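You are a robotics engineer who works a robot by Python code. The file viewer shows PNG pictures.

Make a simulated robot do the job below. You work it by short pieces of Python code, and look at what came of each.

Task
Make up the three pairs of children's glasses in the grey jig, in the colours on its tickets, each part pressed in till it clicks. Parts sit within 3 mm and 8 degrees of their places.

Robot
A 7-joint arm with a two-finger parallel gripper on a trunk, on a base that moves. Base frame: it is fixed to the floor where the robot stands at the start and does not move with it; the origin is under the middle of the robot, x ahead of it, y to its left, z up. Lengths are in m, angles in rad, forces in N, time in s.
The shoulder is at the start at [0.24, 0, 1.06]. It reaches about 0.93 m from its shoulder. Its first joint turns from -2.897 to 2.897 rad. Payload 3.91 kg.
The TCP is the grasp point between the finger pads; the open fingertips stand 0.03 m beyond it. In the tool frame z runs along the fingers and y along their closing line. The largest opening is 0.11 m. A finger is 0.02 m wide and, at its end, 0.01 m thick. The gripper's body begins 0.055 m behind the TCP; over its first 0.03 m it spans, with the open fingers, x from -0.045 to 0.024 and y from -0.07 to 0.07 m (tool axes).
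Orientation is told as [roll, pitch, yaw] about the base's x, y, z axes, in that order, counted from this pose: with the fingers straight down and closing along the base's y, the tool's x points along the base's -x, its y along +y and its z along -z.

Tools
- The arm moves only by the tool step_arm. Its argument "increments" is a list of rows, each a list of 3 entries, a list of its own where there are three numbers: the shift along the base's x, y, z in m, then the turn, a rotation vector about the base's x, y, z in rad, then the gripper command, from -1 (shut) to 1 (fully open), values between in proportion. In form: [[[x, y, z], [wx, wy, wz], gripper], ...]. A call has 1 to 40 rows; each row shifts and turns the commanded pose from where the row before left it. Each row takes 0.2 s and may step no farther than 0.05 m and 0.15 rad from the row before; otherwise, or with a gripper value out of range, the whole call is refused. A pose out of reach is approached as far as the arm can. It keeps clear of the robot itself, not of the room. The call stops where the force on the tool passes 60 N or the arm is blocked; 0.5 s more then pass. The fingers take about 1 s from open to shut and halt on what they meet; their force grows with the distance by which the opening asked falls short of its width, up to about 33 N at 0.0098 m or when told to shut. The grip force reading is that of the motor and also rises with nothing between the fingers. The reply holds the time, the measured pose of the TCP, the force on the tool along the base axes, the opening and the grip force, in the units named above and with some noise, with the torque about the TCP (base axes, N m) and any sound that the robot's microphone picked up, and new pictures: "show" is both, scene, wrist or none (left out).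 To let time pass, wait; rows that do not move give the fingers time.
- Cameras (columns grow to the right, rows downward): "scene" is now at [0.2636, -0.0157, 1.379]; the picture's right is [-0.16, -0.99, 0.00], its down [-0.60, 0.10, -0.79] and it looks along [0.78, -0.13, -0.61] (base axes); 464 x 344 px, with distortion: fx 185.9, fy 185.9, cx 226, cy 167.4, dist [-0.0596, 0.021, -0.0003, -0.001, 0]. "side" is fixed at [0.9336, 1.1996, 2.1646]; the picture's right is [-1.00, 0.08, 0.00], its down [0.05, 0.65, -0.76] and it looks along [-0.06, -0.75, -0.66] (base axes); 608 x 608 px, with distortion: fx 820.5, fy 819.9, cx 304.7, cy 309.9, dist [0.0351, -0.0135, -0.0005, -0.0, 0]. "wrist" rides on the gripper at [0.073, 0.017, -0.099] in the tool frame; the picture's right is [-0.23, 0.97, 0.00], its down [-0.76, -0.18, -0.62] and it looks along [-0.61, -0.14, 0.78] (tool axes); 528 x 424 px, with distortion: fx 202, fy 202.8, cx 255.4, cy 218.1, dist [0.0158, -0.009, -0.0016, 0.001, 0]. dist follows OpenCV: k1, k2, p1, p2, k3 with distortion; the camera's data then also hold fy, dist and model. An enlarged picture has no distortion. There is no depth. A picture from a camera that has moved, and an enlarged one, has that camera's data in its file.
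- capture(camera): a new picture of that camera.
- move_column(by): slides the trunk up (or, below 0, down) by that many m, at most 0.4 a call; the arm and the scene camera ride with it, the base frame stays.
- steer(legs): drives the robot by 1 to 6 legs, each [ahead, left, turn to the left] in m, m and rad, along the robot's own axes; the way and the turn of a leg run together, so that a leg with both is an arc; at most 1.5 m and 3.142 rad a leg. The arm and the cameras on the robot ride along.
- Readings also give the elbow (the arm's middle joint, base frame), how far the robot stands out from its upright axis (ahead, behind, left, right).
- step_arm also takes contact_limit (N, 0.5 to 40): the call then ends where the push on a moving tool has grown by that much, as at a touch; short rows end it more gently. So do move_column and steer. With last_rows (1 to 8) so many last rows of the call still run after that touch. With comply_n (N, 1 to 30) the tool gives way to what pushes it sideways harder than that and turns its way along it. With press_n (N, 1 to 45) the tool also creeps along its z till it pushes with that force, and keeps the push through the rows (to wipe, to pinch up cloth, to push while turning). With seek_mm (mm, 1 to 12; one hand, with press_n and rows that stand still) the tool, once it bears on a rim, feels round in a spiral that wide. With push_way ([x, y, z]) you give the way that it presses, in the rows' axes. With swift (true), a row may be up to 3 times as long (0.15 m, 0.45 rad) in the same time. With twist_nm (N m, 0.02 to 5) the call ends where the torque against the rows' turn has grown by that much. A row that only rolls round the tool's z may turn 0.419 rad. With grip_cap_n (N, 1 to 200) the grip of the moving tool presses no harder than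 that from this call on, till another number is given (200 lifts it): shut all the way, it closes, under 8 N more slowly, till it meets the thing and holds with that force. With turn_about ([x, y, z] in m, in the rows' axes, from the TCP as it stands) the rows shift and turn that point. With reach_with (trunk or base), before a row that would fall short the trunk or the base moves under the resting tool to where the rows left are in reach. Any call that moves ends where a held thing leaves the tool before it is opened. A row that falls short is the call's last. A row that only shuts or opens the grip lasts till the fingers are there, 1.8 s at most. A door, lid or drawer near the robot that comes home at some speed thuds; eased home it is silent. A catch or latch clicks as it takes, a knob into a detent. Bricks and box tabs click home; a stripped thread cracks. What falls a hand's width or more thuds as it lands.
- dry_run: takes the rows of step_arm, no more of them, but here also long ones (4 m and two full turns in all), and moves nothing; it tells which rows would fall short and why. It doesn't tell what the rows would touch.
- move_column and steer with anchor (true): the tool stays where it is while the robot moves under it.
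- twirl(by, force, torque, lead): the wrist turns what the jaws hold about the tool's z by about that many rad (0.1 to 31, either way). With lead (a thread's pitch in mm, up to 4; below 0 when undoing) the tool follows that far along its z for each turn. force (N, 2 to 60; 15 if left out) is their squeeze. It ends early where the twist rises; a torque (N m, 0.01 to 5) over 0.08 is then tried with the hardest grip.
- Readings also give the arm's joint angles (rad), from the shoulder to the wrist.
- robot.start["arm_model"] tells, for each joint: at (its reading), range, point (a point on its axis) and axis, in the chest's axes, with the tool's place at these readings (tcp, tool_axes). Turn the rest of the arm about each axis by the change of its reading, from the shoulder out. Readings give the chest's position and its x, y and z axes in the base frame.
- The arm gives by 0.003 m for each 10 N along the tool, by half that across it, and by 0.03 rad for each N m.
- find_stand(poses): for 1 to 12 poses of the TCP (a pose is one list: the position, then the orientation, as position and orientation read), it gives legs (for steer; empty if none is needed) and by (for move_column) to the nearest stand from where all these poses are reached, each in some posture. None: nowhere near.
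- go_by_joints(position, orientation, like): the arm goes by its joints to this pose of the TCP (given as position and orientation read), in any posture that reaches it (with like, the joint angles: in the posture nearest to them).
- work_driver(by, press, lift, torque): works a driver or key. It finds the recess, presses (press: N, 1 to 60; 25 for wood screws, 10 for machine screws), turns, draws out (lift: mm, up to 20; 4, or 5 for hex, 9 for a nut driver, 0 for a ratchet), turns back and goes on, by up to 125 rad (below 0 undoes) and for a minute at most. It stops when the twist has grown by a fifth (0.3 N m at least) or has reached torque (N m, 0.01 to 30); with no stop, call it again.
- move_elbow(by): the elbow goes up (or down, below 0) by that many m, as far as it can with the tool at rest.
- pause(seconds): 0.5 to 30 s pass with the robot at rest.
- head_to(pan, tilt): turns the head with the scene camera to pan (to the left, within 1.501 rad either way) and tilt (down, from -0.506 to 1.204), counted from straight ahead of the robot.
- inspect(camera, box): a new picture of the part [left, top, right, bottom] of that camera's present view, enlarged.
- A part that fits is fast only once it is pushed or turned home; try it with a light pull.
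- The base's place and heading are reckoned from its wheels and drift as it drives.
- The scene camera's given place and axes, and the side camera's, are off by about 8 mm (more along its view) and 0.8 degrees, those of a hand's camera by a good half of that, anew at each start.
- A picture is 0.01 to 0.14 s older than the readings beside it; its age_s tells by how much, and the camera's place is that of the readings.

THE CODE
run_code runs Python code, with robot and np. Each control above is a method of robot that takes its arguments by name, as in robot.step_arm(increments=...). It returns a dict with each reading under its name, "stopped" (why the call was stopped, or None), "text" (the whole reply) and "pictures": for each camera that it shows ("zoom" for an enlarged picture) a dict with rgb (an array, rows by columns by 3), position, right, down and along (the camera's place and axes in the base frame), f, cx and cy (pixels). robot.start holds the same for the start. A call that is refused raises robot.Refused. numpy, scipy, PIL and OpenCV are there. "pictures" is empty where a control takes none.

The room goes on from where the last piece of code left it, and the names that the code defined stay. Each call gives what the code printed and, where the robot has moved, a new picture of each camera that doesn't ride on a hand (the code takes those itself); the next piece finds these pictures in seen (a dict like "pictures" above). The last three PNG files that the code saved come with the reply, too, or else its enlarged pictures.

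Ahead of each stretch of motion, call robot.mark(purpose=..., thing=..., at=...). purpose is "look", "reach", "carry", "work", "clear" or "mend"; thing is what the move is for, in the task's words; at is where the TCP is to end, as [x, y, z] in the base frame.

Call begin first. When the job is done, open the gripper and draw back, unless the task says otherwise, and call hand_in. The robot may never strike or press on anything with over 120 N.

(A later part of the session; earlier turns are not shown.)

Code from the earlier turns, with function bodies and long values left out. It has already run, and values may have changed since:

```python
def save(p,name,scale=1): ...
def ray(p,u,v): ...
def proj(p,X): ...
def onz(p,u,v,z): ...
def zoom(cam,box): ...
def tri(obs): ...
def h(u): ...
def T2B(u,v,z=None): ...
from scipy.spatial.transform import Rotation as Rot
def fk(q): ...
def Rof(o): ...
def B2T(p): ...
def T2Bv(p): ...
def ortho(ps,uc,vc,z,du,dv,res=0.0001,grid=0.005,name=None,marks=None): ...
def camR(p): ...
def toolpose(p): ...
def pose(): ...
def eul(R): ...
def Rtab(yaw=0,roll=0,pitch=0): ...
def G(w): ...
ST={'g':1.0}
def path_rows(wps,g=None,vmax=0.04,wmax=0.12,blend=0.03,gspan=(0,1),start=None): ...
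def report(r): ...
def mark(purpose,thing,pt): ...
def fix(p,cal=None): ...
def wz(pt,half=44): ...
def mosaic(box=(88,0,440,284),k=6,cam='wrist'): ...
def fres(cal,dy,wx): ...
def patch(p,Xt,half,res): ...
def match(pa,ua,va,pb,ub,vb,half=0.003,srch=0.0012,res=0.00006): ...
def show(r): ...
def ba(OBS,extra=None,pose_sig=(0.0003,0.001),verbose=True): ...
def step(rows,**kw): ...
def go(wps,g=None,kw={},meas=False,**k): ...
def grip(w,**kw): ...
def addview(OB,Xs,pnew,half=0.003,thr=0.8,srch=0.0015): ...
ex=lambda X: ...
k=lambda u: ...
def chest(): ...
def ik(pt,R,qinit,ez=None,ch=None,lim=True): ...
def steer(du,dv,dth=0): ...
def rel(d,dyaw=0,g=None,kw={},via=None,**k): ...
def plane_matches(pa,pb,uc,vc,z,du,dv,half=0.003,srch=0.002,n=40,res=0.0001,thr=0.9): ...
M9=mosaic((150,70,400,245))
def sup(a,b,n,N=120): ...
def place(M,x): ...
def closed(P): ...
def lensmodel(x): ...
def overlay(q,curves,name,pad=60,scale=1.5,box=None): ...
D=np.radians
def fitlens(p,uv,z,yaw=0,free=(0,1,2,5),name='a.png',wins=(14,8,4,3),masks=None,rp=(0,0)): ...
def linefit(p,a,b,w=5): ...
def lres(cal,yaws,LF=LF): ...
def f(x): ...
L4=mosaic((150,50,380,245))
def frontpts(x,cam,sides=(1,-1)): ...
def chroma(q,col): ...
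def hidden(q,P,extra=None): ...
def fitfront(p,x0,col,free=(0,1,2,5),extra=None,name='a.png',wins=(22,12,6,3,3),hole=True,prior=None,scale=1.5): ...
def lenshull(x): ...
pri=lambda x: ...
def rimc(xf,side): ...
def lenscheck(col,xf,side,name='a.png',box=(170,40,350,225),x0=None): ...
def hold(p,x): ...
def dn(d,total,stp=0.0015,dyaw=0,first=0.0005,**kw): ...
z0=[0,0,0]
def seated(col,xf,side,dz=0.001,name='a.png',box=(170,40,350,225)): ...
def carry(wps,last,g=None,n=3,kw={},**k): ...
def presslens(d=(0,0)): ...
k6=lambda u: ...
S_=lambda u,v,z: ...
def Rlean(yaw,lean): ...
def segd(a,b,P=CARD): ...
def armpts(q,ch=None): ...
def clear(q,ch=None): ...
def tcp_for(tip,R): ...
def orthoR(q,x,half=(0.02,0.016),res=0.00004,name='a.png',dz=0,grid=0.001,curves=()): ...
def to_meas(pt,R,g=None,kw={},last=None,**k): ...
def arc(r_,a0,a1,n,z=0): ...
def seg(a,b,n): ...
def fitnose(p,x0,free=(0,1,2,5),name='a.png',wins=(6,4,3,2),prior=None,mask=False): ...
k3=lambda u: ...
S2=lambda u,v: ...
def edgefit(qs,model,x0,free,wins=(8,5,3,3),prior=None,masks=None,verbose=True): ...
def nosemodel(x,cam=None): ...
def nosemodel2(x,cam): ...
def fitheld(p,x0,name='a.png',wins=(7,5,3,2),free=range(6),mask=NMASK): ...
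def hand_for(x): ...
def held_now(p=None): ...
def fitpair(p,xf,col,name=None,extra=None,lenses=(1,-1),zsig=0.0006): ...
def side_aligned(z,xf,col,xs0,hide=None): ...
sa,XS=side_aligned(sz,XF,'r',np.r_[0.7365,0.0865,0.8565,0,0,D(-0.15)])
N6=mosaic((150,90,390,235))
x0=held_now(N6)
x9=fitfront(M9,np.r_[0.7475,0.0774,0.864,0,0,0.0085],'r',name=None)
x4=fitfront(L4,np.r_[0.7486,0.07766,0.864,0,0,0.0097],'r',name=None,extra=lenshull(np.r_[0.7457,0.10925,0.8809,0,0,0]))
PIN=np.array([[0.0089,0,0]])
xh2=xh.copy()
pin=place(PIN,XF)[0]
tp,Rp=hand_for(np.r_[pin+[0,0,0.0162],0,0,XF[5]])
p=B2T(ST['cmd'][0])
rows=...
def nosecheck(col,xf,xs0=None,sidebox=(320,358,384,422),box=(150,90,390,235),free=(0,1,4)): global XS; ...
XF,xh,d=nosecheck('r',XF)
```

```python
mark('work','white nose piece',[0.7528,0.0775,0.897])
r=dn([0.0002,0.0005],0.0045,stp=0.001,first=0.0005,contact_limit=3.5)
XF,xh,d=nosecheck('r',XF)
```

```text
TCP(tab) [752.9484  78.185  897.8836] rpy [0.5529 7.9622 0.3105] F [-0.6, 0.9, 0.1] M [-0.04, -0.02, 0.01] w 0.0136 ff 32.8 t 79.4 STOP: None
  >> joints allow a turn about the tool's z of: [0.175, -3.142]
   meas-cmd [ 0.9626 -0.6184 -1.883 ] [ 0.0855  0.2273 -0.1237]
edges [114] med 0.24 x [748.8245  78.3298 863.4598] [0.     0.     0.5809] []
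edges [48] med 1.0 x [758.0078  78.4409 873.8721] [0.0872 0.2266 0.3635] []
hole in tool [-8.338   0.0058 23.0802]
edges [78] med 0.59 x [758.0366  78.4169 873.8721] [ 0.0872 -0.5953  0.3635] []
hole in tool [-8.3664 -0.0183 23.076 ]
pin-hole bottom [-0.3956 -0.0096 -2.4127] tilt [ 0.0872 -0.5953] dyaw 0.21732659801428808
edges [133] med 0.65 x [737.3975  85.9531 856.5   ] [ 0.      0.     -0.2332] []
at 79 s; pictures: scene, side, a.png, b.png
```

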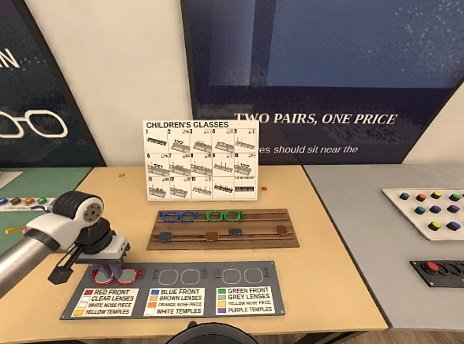

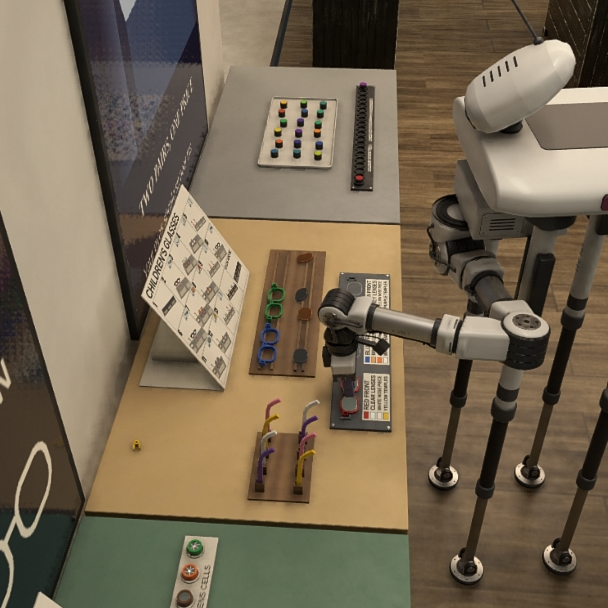

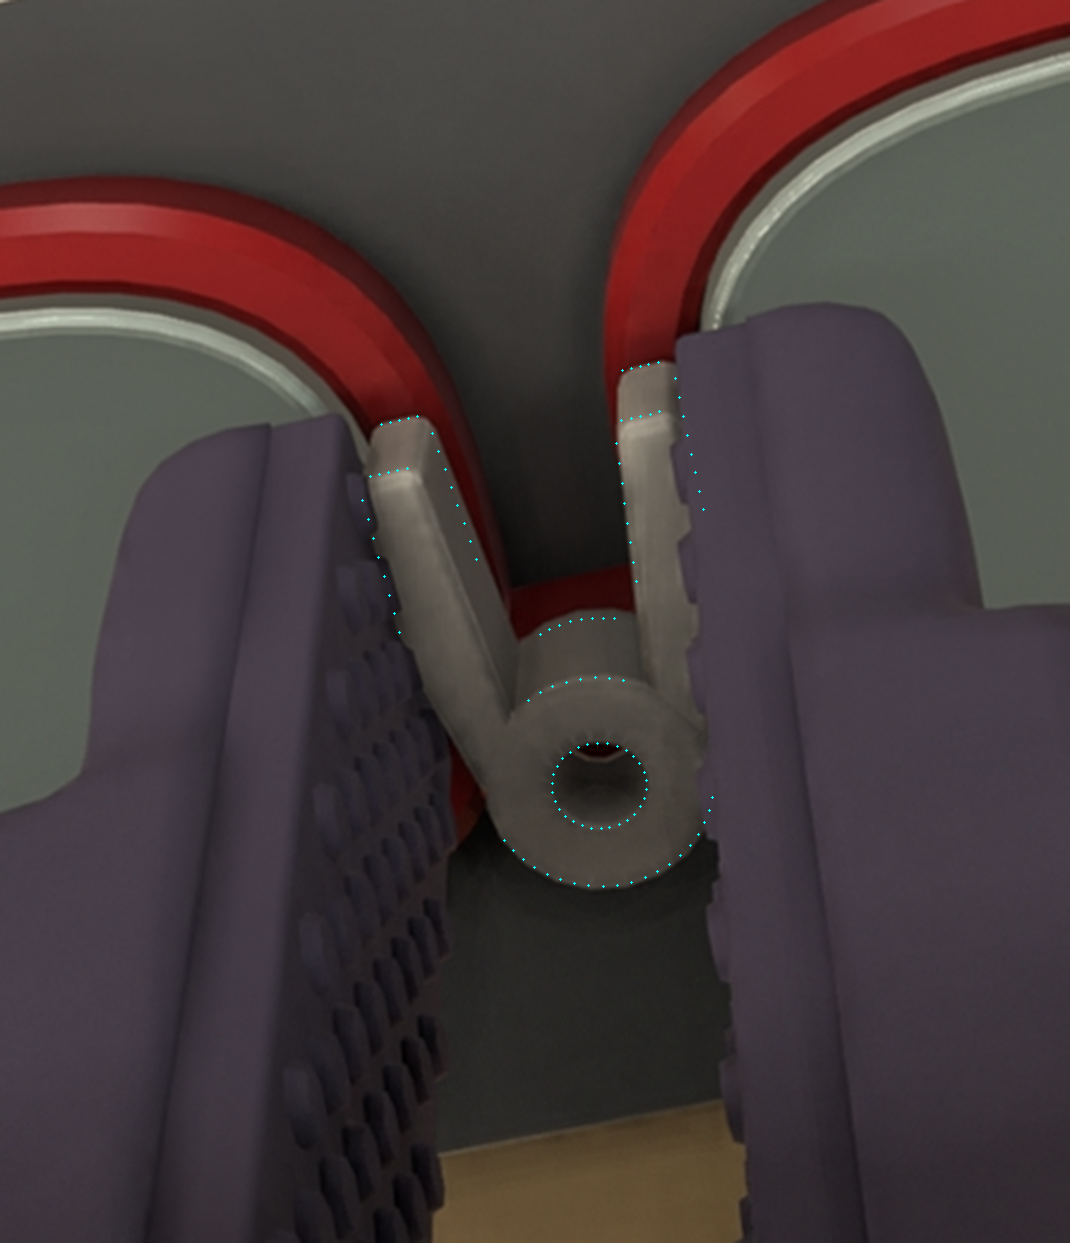

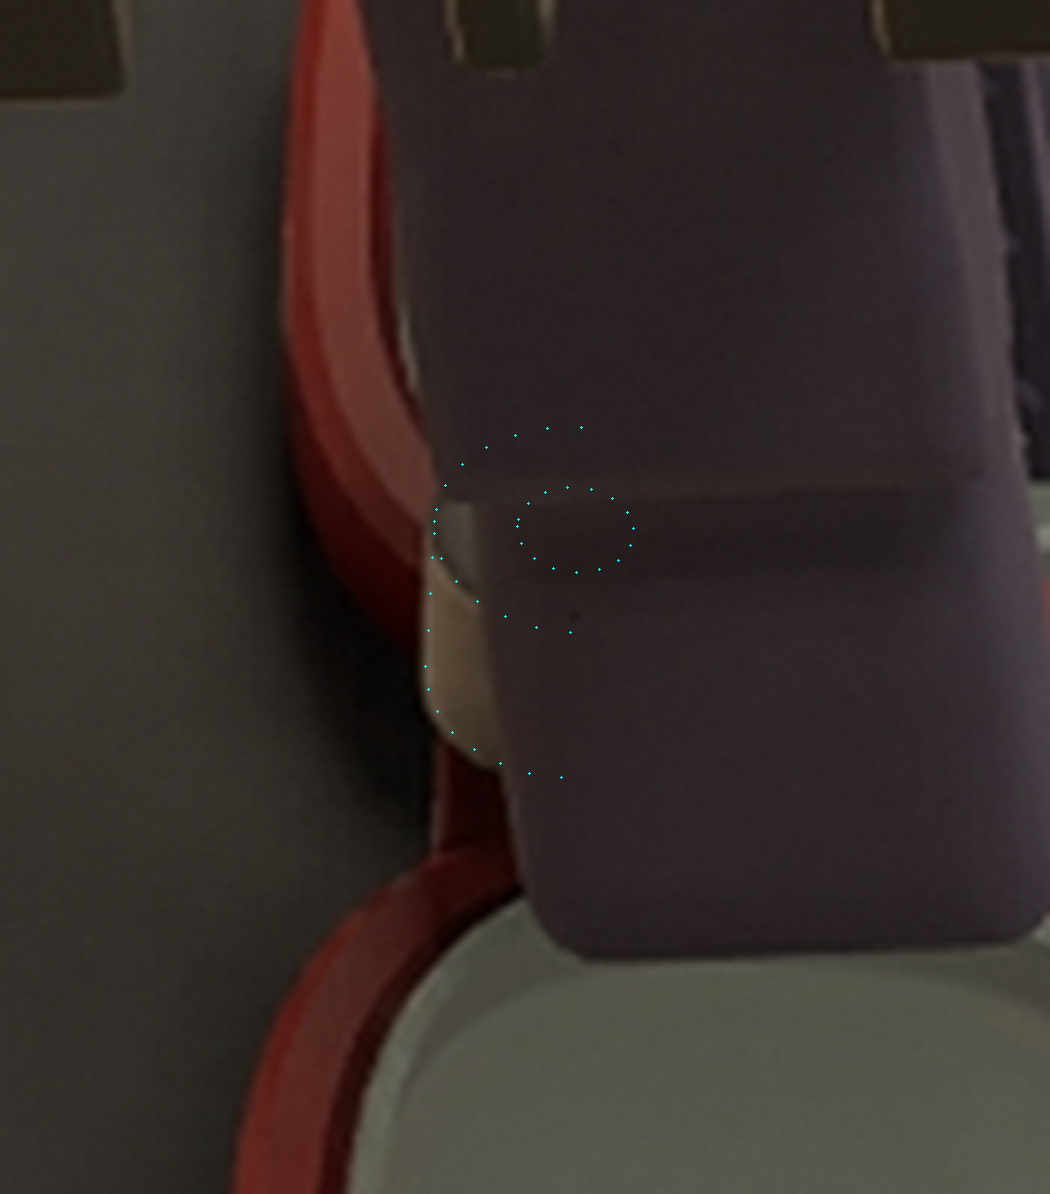

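```python
r=dn([-0.0002,0],0.012,stp=0.0016,first=0.001,contact_limit=16)
XF,xh,d=nosecheck('r',XF,free=(0,2,4))
```

```text
TCP(tab) [752.7297  76.9874 896.0961] rpy [0.5397 8.1499 0.2275] F [0.1, 0.0, 2.8] M [0.03, 0.07, 0.01] w 0.0136 ff 33.3 t 81.3 STOP: stopped in row 7: the force on the tool changed by as much as was asked; the commanded pose now lies on the row's line, as far along as the tool got
  >> joints allow a turn about the tool's z of: [0.175, -3.316]
  >> heard: snap
  >> stopped in row 7: the force on the tool changed by as much as was asked; the commanded pose now lies on the row's line, as far along as the tool got
   meas-cmd [0. 0. 0.] [0. 0. 0.]
edges [113] med 0.24 x [748.852   77.2247 863.6862] [0.     0.     0.5098] []
edges [48] med 1.23 x [757.7779  77.2318 872.0683] [0.0743 0.4143 0.2823] []
hole in tool [-8.4044  0.007  23.0704]
edges [78] med 0.47 x [757.8004  77.2318 871.9726] [ 0.0743 -0.6185  0.2823] []
hole in tool [-8.4402  0.0061 23.1619]
pin-hole bottom [-0.1351  0.0613 -0.2869] tilt [ 0.0743 -0.6185] dyaw 0.22747490782661967
edges [137] med 0.77 x [737.4094  86.0006 856.5   ] [ 0.      0.     -0.2213] []
at 81 s; pictures: scene, side, a.png, b.png
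```

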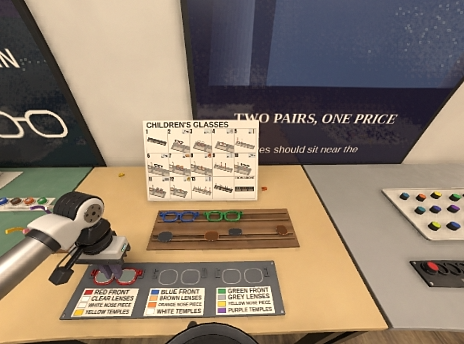

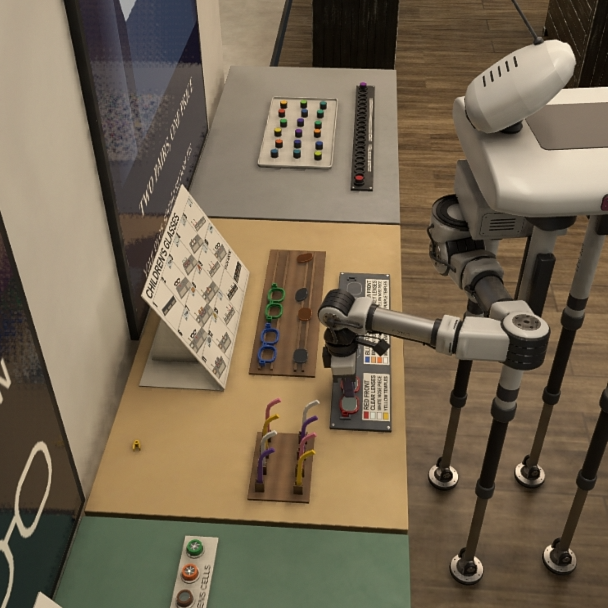

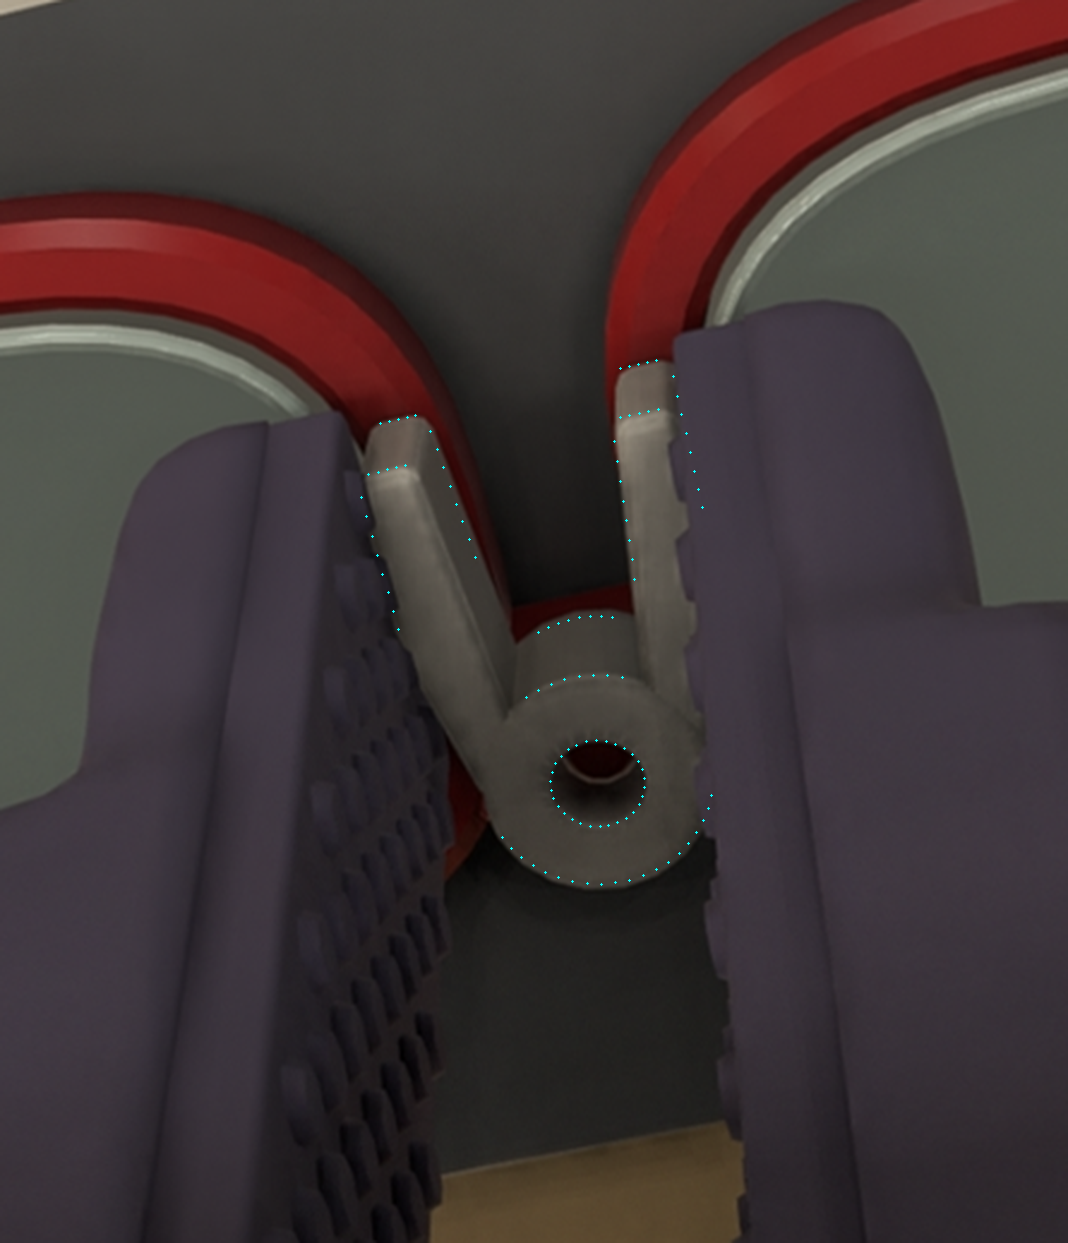

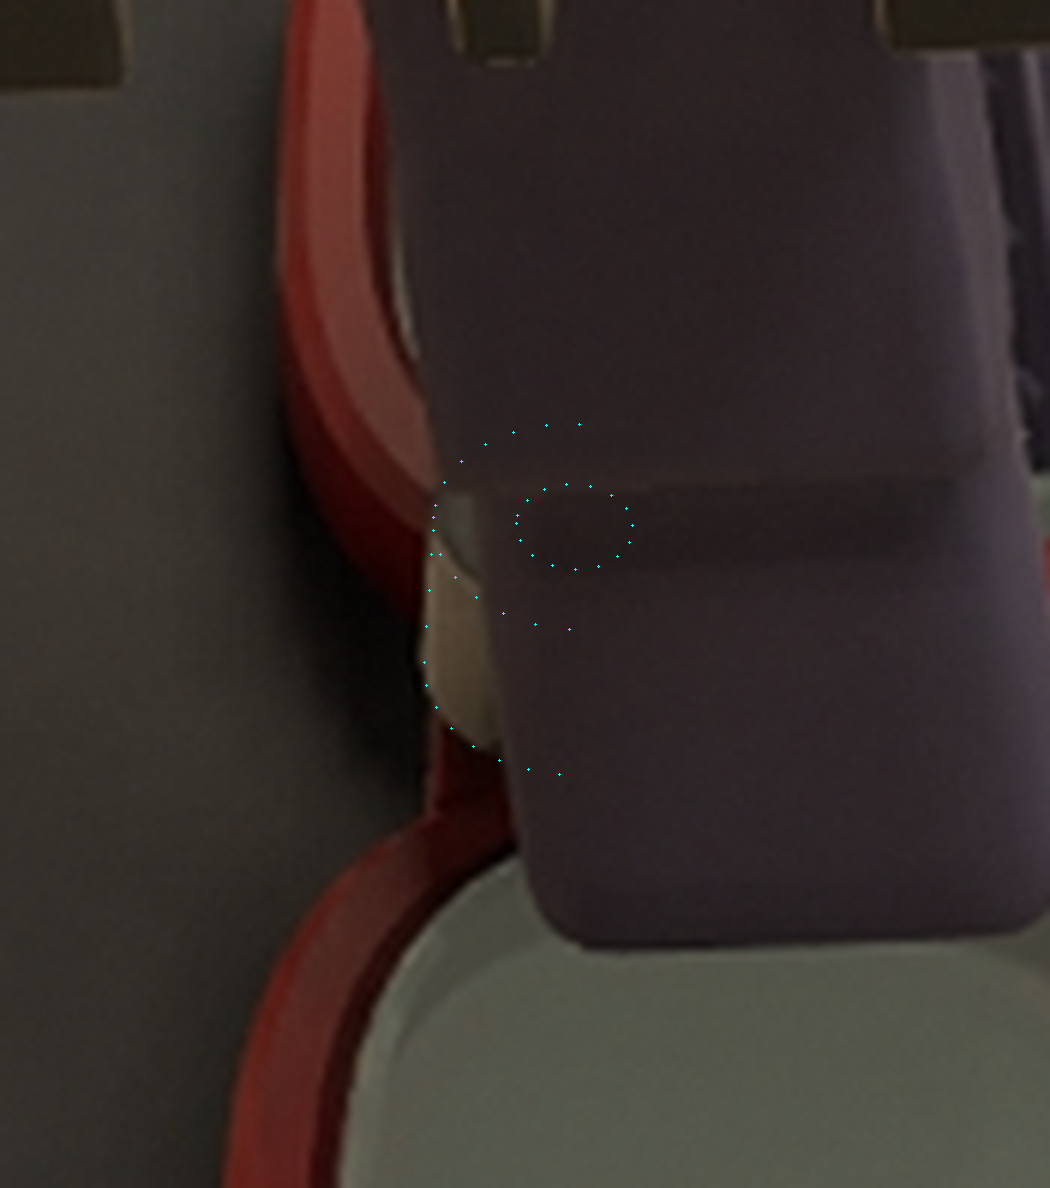

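```python
TS=mosaic((240,392,330,508),cam='side');save(TS,'a.png',2)
TC=mosaic((15,190,120,262),cam='scene');save(TC,'b.png',2.4)
print(TS['rgb'].shape,TC['rgb'].shape)
```

```text
(696, 540, 3) (432, 630, 3)
at 81 s; pictures: a.png, b.png
```

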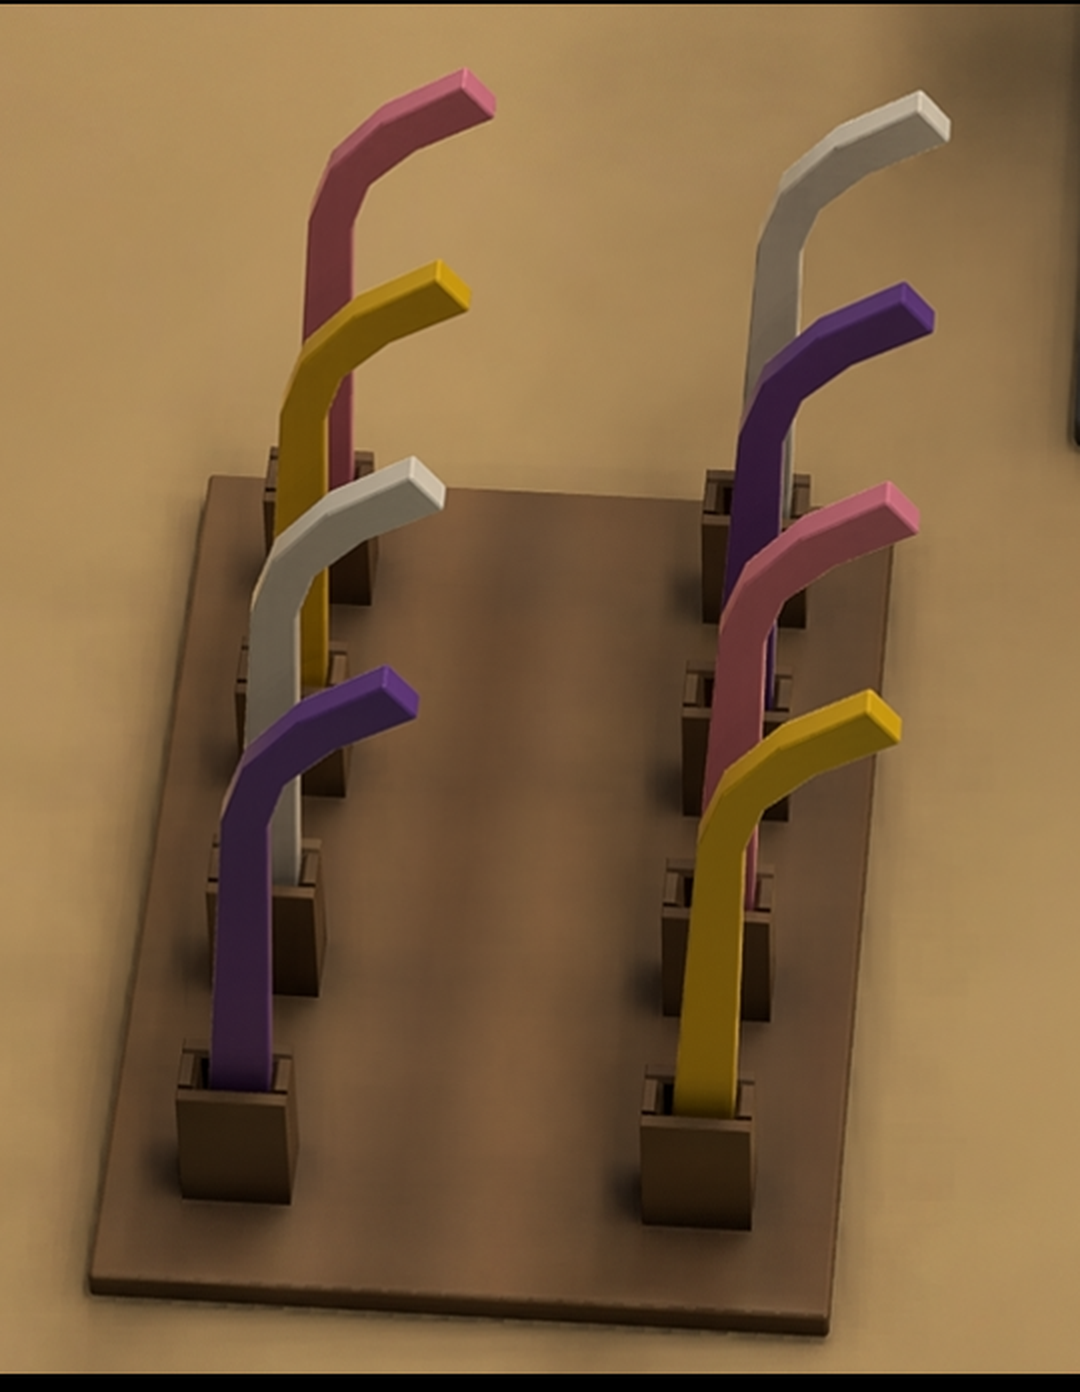

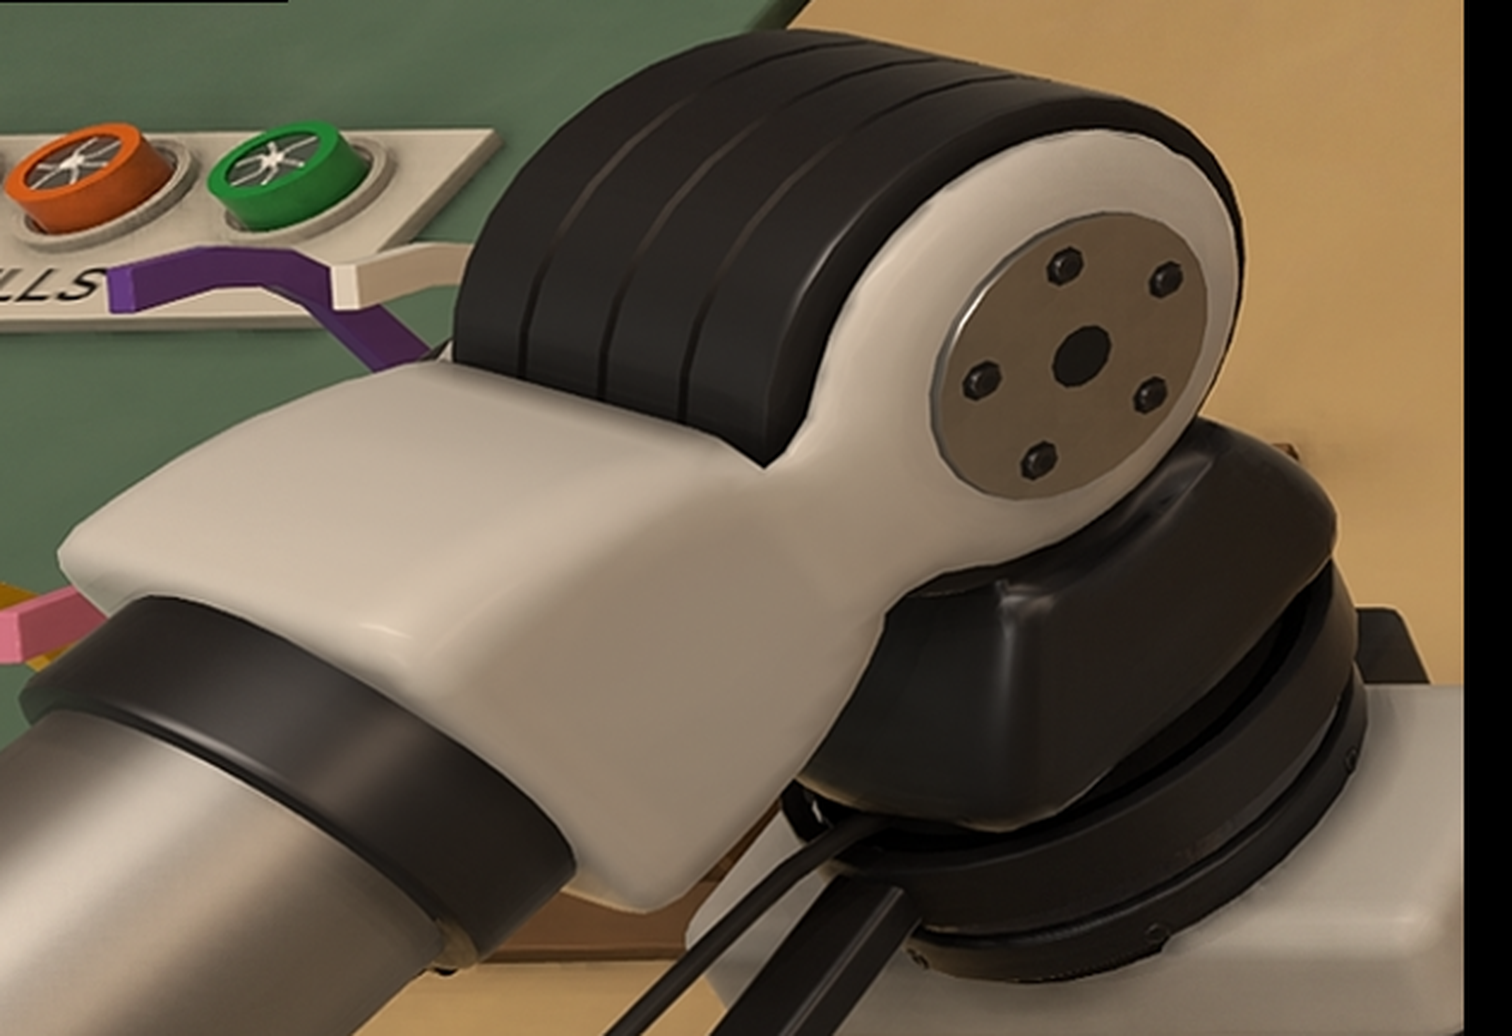

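```python
def align_with(z,xf,xs):
    Rz=Rot.from_euler('z',xf[5]-xs[5]).as_matrix();o=dict(z);o['position']=T2Bv(xf[:3])+Rz@(z['position']-T2Bv(xs[:3]))
    for k_ in('right','down','along'):o[k_]=Rz@z[k_]
    return o
ta=align_with(TS,XF,XS)
def onv(q,u,v,vv):
    d=B2T(ray(q,u,v));o=B2T(q['position']);return o+d*(vv-o[1])/d[1]
print('board',[B2T(onz(ta,h(u),h(v),0.852))*1000 for u,v in[(91,1294),(829,1335)]])
for n_,(a,b) in dict(farP=((182,1199),(291,1204)),farW=((209,991),(319,996)),farY=((236,792),(346,797)),nearY=((643,1225),(751,1230)),nearPk=((664,1016),(770,1021)),nearP=((684,815),(789,820)),nearW=((703,623),(806,628))).items():
    A,B=[B2T(onz(ta,h(u),h(v),0.856)) for u,v in(a,b)];print(n_,A*1000,B*1000)
vv=B2T(onz(ta,h(697),h(1227),0.856))[1]
print('holder top',onv(ta,h(640),h(1116),vv)*1000,onv(ta,h(751),h(1120),vv)*1000)
for u,v in [(675,1112),(736,1114),(699,848),(744,850),(724,790),(778,738),(870,697),(899,742),(767,808)]: print((u,v),onv(ta,h(u),h(v),vv-0.0035)*1000)
```

```text
board [array([934.8325, 365.0011, 852.    ]), array([815.4199, 363.2277, 852.    ])]
farP [922.0163 348.2203 856.    ] [904.2515 347.7602 856.    ]
farW [922.8726 306.269  856.    ] [904.5911 305.8063 856.    ]
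farY [923.5277 264.5332 856.    ] [904.8933 264.0818 856.    ]
nearY [846.9083 347.2275 856.    ] [829.3828 346.7822 856.    ]
nearPk [847.2868 305.2373 856.    ] [829.7431 304.8299 856.    ]
nearP [847.6982 263.2554 856.    ] [829.9812 262.8741 856.    ]
nearW [848.1243 221.6012 856.    ] [830.414  221.2612 856.    ]
holder top [847.169  346.907  884.2339] [829.3233 346.907  885.1192]
(675, 1112) [841.8735 343.407  881.2238]
(736, 1114) [832.0383 343.407  881.7626]
(699, 848) [837.6561 343.407  948.5856]
(744, 850) [830.6051 343.407  948.8135]
(724, 790) [833.6877 343.407  963.1917]
(778, 738) [825.2845 343.407  976.6177]
(870, 697) [811.131 343.407 987.842]
(899, 742) [806.588  343.407  977.5252]
(767, 808) [826.9969 343.407  959.4813]
at 81 s; pictures: none, as the robot has not moved
```

```python
from scipy.spatial.transform import Slerp
def path_rows(wps,g=None,vmax=0.04,wmax=0.13,blend=0.03,gspan=(0,1),start=None):
    p,R=start or pose();P=[p];Rs=[R]
    for q,Q in wps: P.append(np.array(q,float));Rs.append(Rs[-1] if Q is None else Q)
    P=np.array(P);ang=np.r_[0,np.cumsum([Rot.from_matrix(Rs[i]@Rs[i-1].T).magnitude()+1e-9 for i in range(1,len(P))])]
    sl=Slerp(ang,Rot.from_matrix(np.array(Rs)));X=np.hstack([P,ang[:,None]*vmax/wmax]);pts=[X[0]]
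    for i in range(1,len(X)-1):
        a,b=X[i-1]-X[i],X[i+1]-X[i];la,lb=np.linalg.norm(a),np.linalg.norm(b);d=min(blend,la*.45,lb*.45)
        for t in np.linspace(0,1,9): pts.append(X[i]+(1-t)**2*a/la*d+t*t*b/lb*d)
    pts.append(X[-1]);pts=np.array(pts);dl=np.diff(pts,axis=0)
    s=np.r_[0,np.cumsum(np.maximum(np.linalg.norm(dl[:,:3],axis=1),np.abs(dl[:,3])))];L=s[-1];n=max(1,int(np.ceil(L/vmax)))
    wts=np.ones(n) if L<0.3*vmax else (np.r_[0.6,np.ones(n-1),0.4] if n<3 else np.r_[0.4,0.8,np.ones(n-2),0.6,0.25])
    cs=np.r_[0,np.cumsum(wts)]/wts.sum()*L;Y=np.stack([np.interp(cs,s,pts[:,k]) for k in range(4)],1)
    Rr=sl(np.clip(Y[:,3]*wmax/vmax,0,ang[-1]));g0=ST['g'];g=g0 if g is None else g
    return [[(Y[i,:3]-Y[i-1,:3]).tolist(),(Rr[i]*Rr[i-1].inv()).as_rotvec().tolist(),g if i/(len(Y)-1)>gspan[0] else g0] for i in range(1,len(Y))]
mark('clear','white nose piece',[0.7527,0.077,0.94])
r=grip(0.024)
mark('reach','yellow temple',[0.837,0.341,0.95])
p=B2T(ST['cmd'][0])
rows=path_rows([(T2Bv(p+[0,0,0.035]),None),(T2Bv([0.765,0.085,1.04]),Rtab(D(60))),(T2Bv([0.80,0.21,1.05]),Rtab(D(125))),(T2Bv([0.835,0.341,1.035]),Rtab(D(180.5)))],start=ST['cmd'],wmax=0.145,blend=0.025)
print(len(rows),robot.dry_run(increments=rows)['text'])
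r=step(rows);print(r['joint angles'],r['elbow'])
T1=mosaic((150,60,380,245));save(T1,'a.png')
save(mosaic((240,372,340,508),cam='side'),'b.png',1.5)
```

```text
TCP(tab) [752.7534  76.7514 895.7213] rpy [0.4673 8.145  0.2159] F [-0.3, -0.3, 1.6] M [-0.02, 0.01, 0.0] w 0.0239 ff 0.5 t 82.1 STOP: None
  >> mean force: [0.12, 0.5, 2.32]
  >> joints allow a turn about the tool's z of: [0.175, -3.316]
   meas-cmd [ 0.0237 -0.236  -0.3748] [-0.0717 -0.0051 -0.0014]
25 every row is in reach
TCP(tab) [ 837.2722  341.3234 1035.2962] rpy [  -0.0478   -0.3766 -179.3087] F [-1.1, 0.5, 0.5] M [-0.03, -0.01, 0.0] w 0.0238 ff 0.0 t 87.5 STOP: None
  >> joints allow a turn about the tool's z of: [2.443, -0.873]
   meas-cmd [2.2722 0.3234 0.2962] [0.0439 0.377  0.1912]
[-1.464, 1.944, 1.642, 1.094, 1.21, 1.682, 0.508] [0.5577, 0.0553, 1.1897]
at 87 s; pictures: scene, side, a.png, b.png
```

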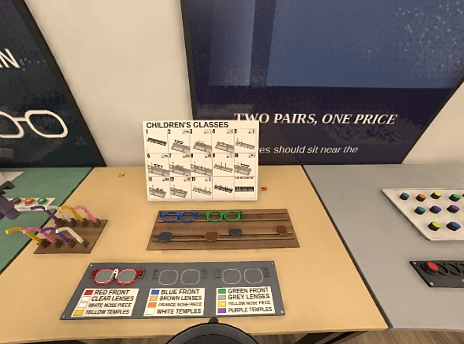

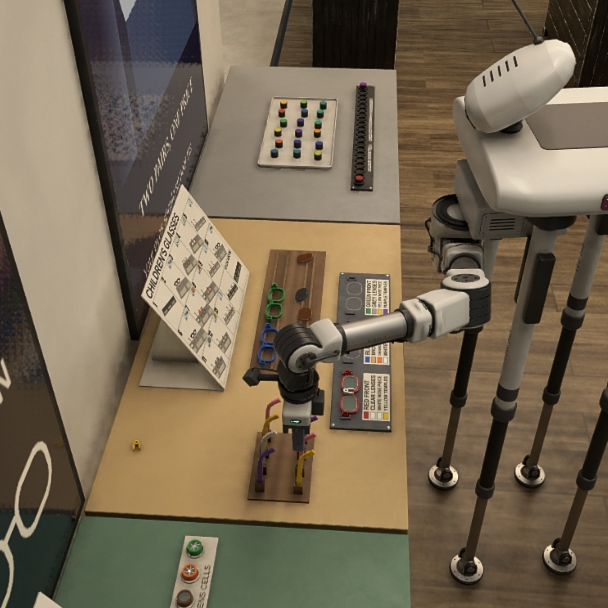

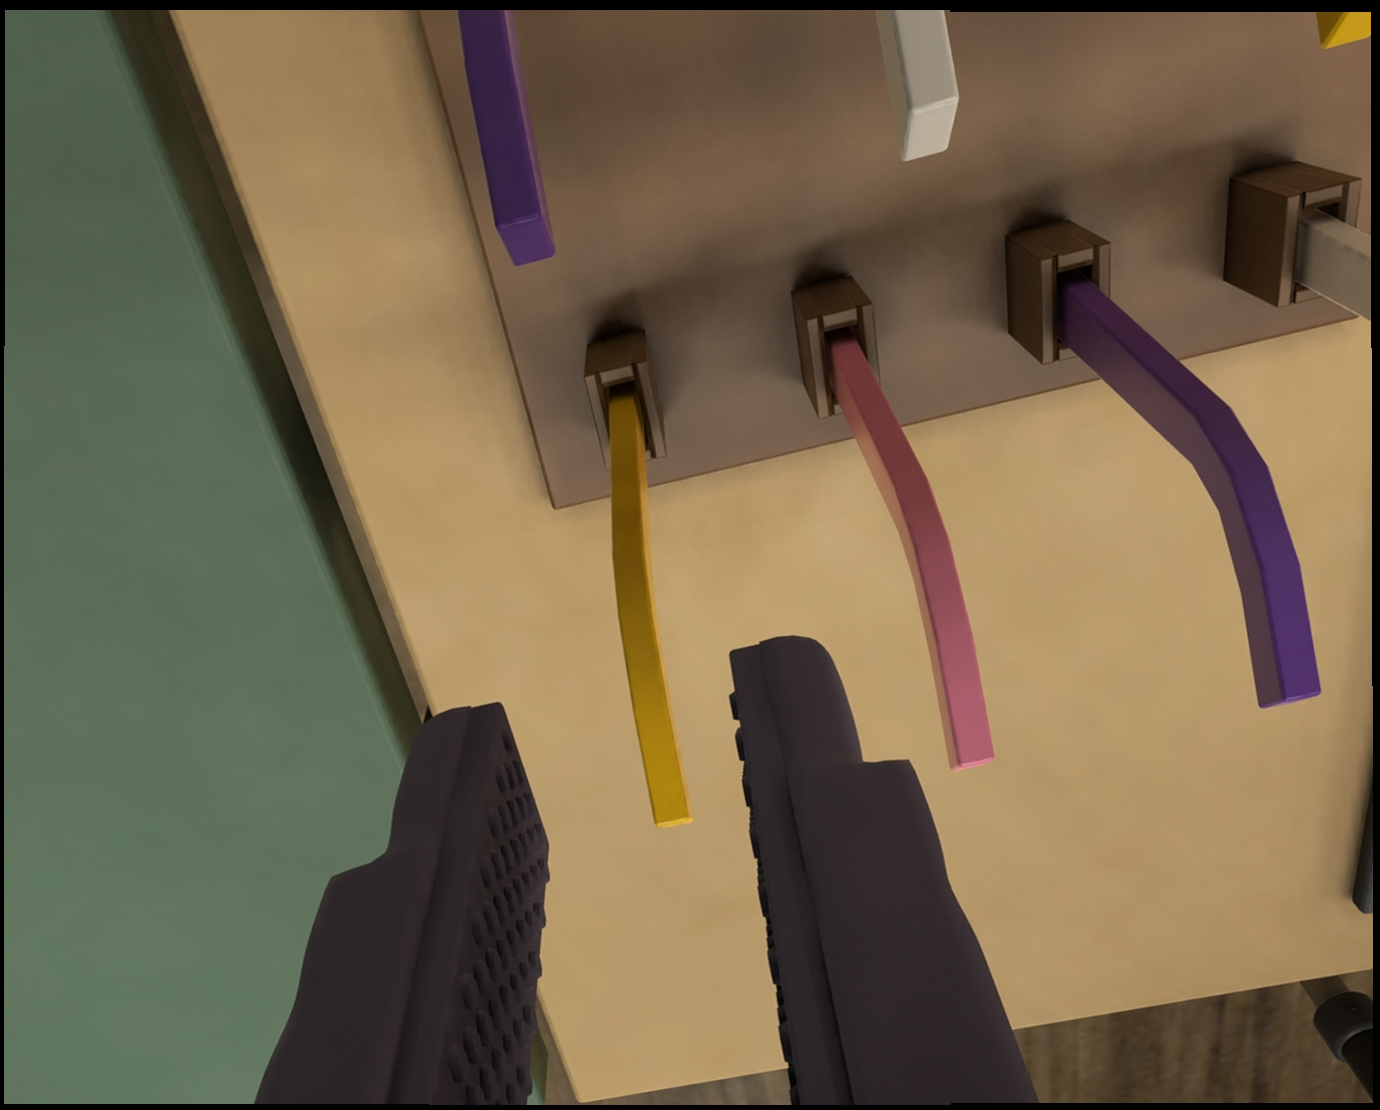

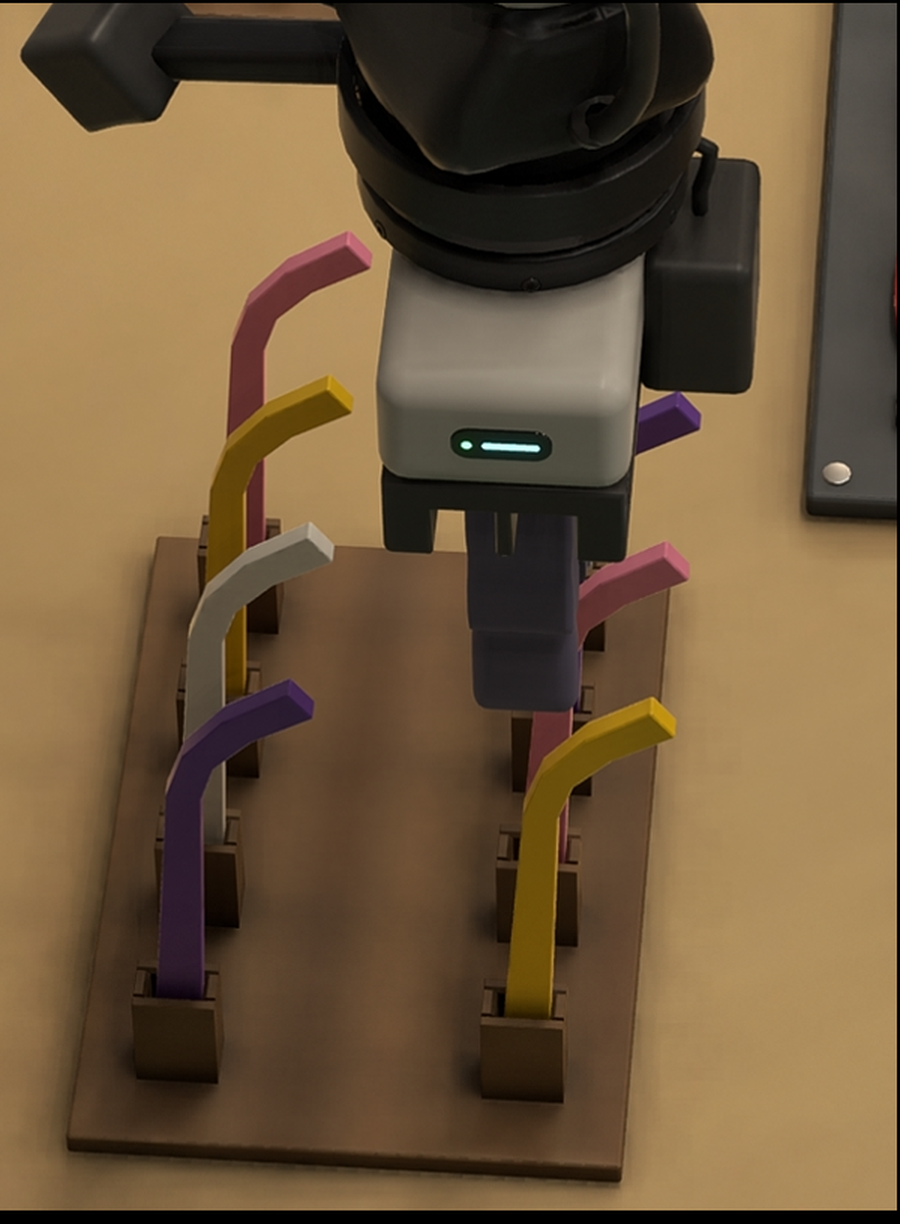

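```python
q=fix(T1)
print('holder top',[B2T(onz(q,u,v,0.8845))*1000 for u,v in[(585,376),(652,361),(666,456),(607,469)]])
print('holder base',[B2T(onz(q,u,v,0.856))*1000 for u,v in[(587,344),(645,331)]])
print('pink',[B2T(onz(q,u,v,0.8845))*1000 for u,v in[(805,322),(873,305),(818,416)]])
for (a,b),z_ in [(((610,397),(636,391)),0.882),(((613,545),(643,539)),0.949),(((655,823),(690,818)),0.988)]:
    A,B=B2T(onz(q,*a,z_)),B2T(onz(q,*b,z_));print(z_,A*1000,B*1000,(A+B)*500)
save(zoom('wrist',[235,105,285,145]),'a.png',2)
```

```text
holder top [array([849.255 , 347.0151, 884.5   ]), array([849.0344, 334.3725, 884.5   ]), array([831.909 , 335.2657, 884.5   ]), array([832.0423, 346.9188, 884.5   ])]
holder base [array([848.5588, 347.4722, 856.    ]), array([848.3172, 335.4195, 856.    ])]
pink [array([849.3174, 306.0372, 884.5   ]), array([849.3861, 293.7656, 884.5   ]), array([832.7403, 305.7528, 884.5   ])]
0.882 [844.0624 343.5039 882.    ] [844.0179 338.4782 882.    ] [844.0402 340.991  882.    ]
0.949 [840.5102 343.3444 949.    ] [840.4054 338.8297 949.    ] [840.4578 341.0871 949.    ]
0.988 [816.3735 342.9475 988.    ] [816.105  338.1935 988.    ] [816.2393 340.5705 988.    ]
at 87 s; pictures: a.png
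```

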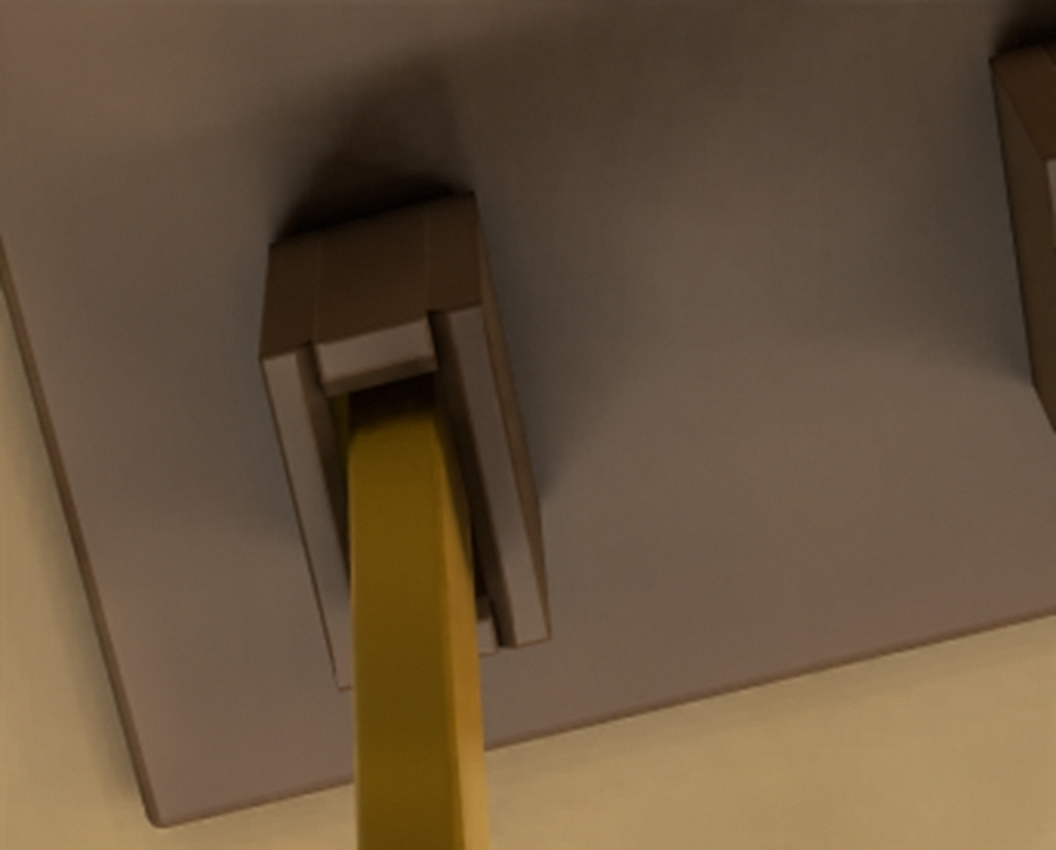

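```python
mark('reach','yellow temple',[0.8365,0.341,0.95])
r=to_meas([0.8365,0.341,0.95],Rtab(D(180.5)),g=G(0.018),last=[0,0,-0.008],vmax=0.03)
m=mosaic((210,90,310,230));save(m,'a.png',1.3);q=fix(m)
save(zoom('side',[275,425,330,500]),'b.png',1.5)
```

```text
TCP(tab) [835.3552 340.9314 949.6589] rpy [   0.01      0.1086 -179.8   ] F [-0.7, 0.8, 0.3] M [0.01, 0.04, 0.01] w 0.0177 ff 0.2 t 89.3 STOP: None
  >> joints allow a turn about the tool's z of: [2.443, -2.443]
   meas-cmd [ 1.1274  0.2548 -0.0449] [ 0.0353  0.2683 -0.1089]
at 89 s; pictures: scene, side, a.png, b.png
```

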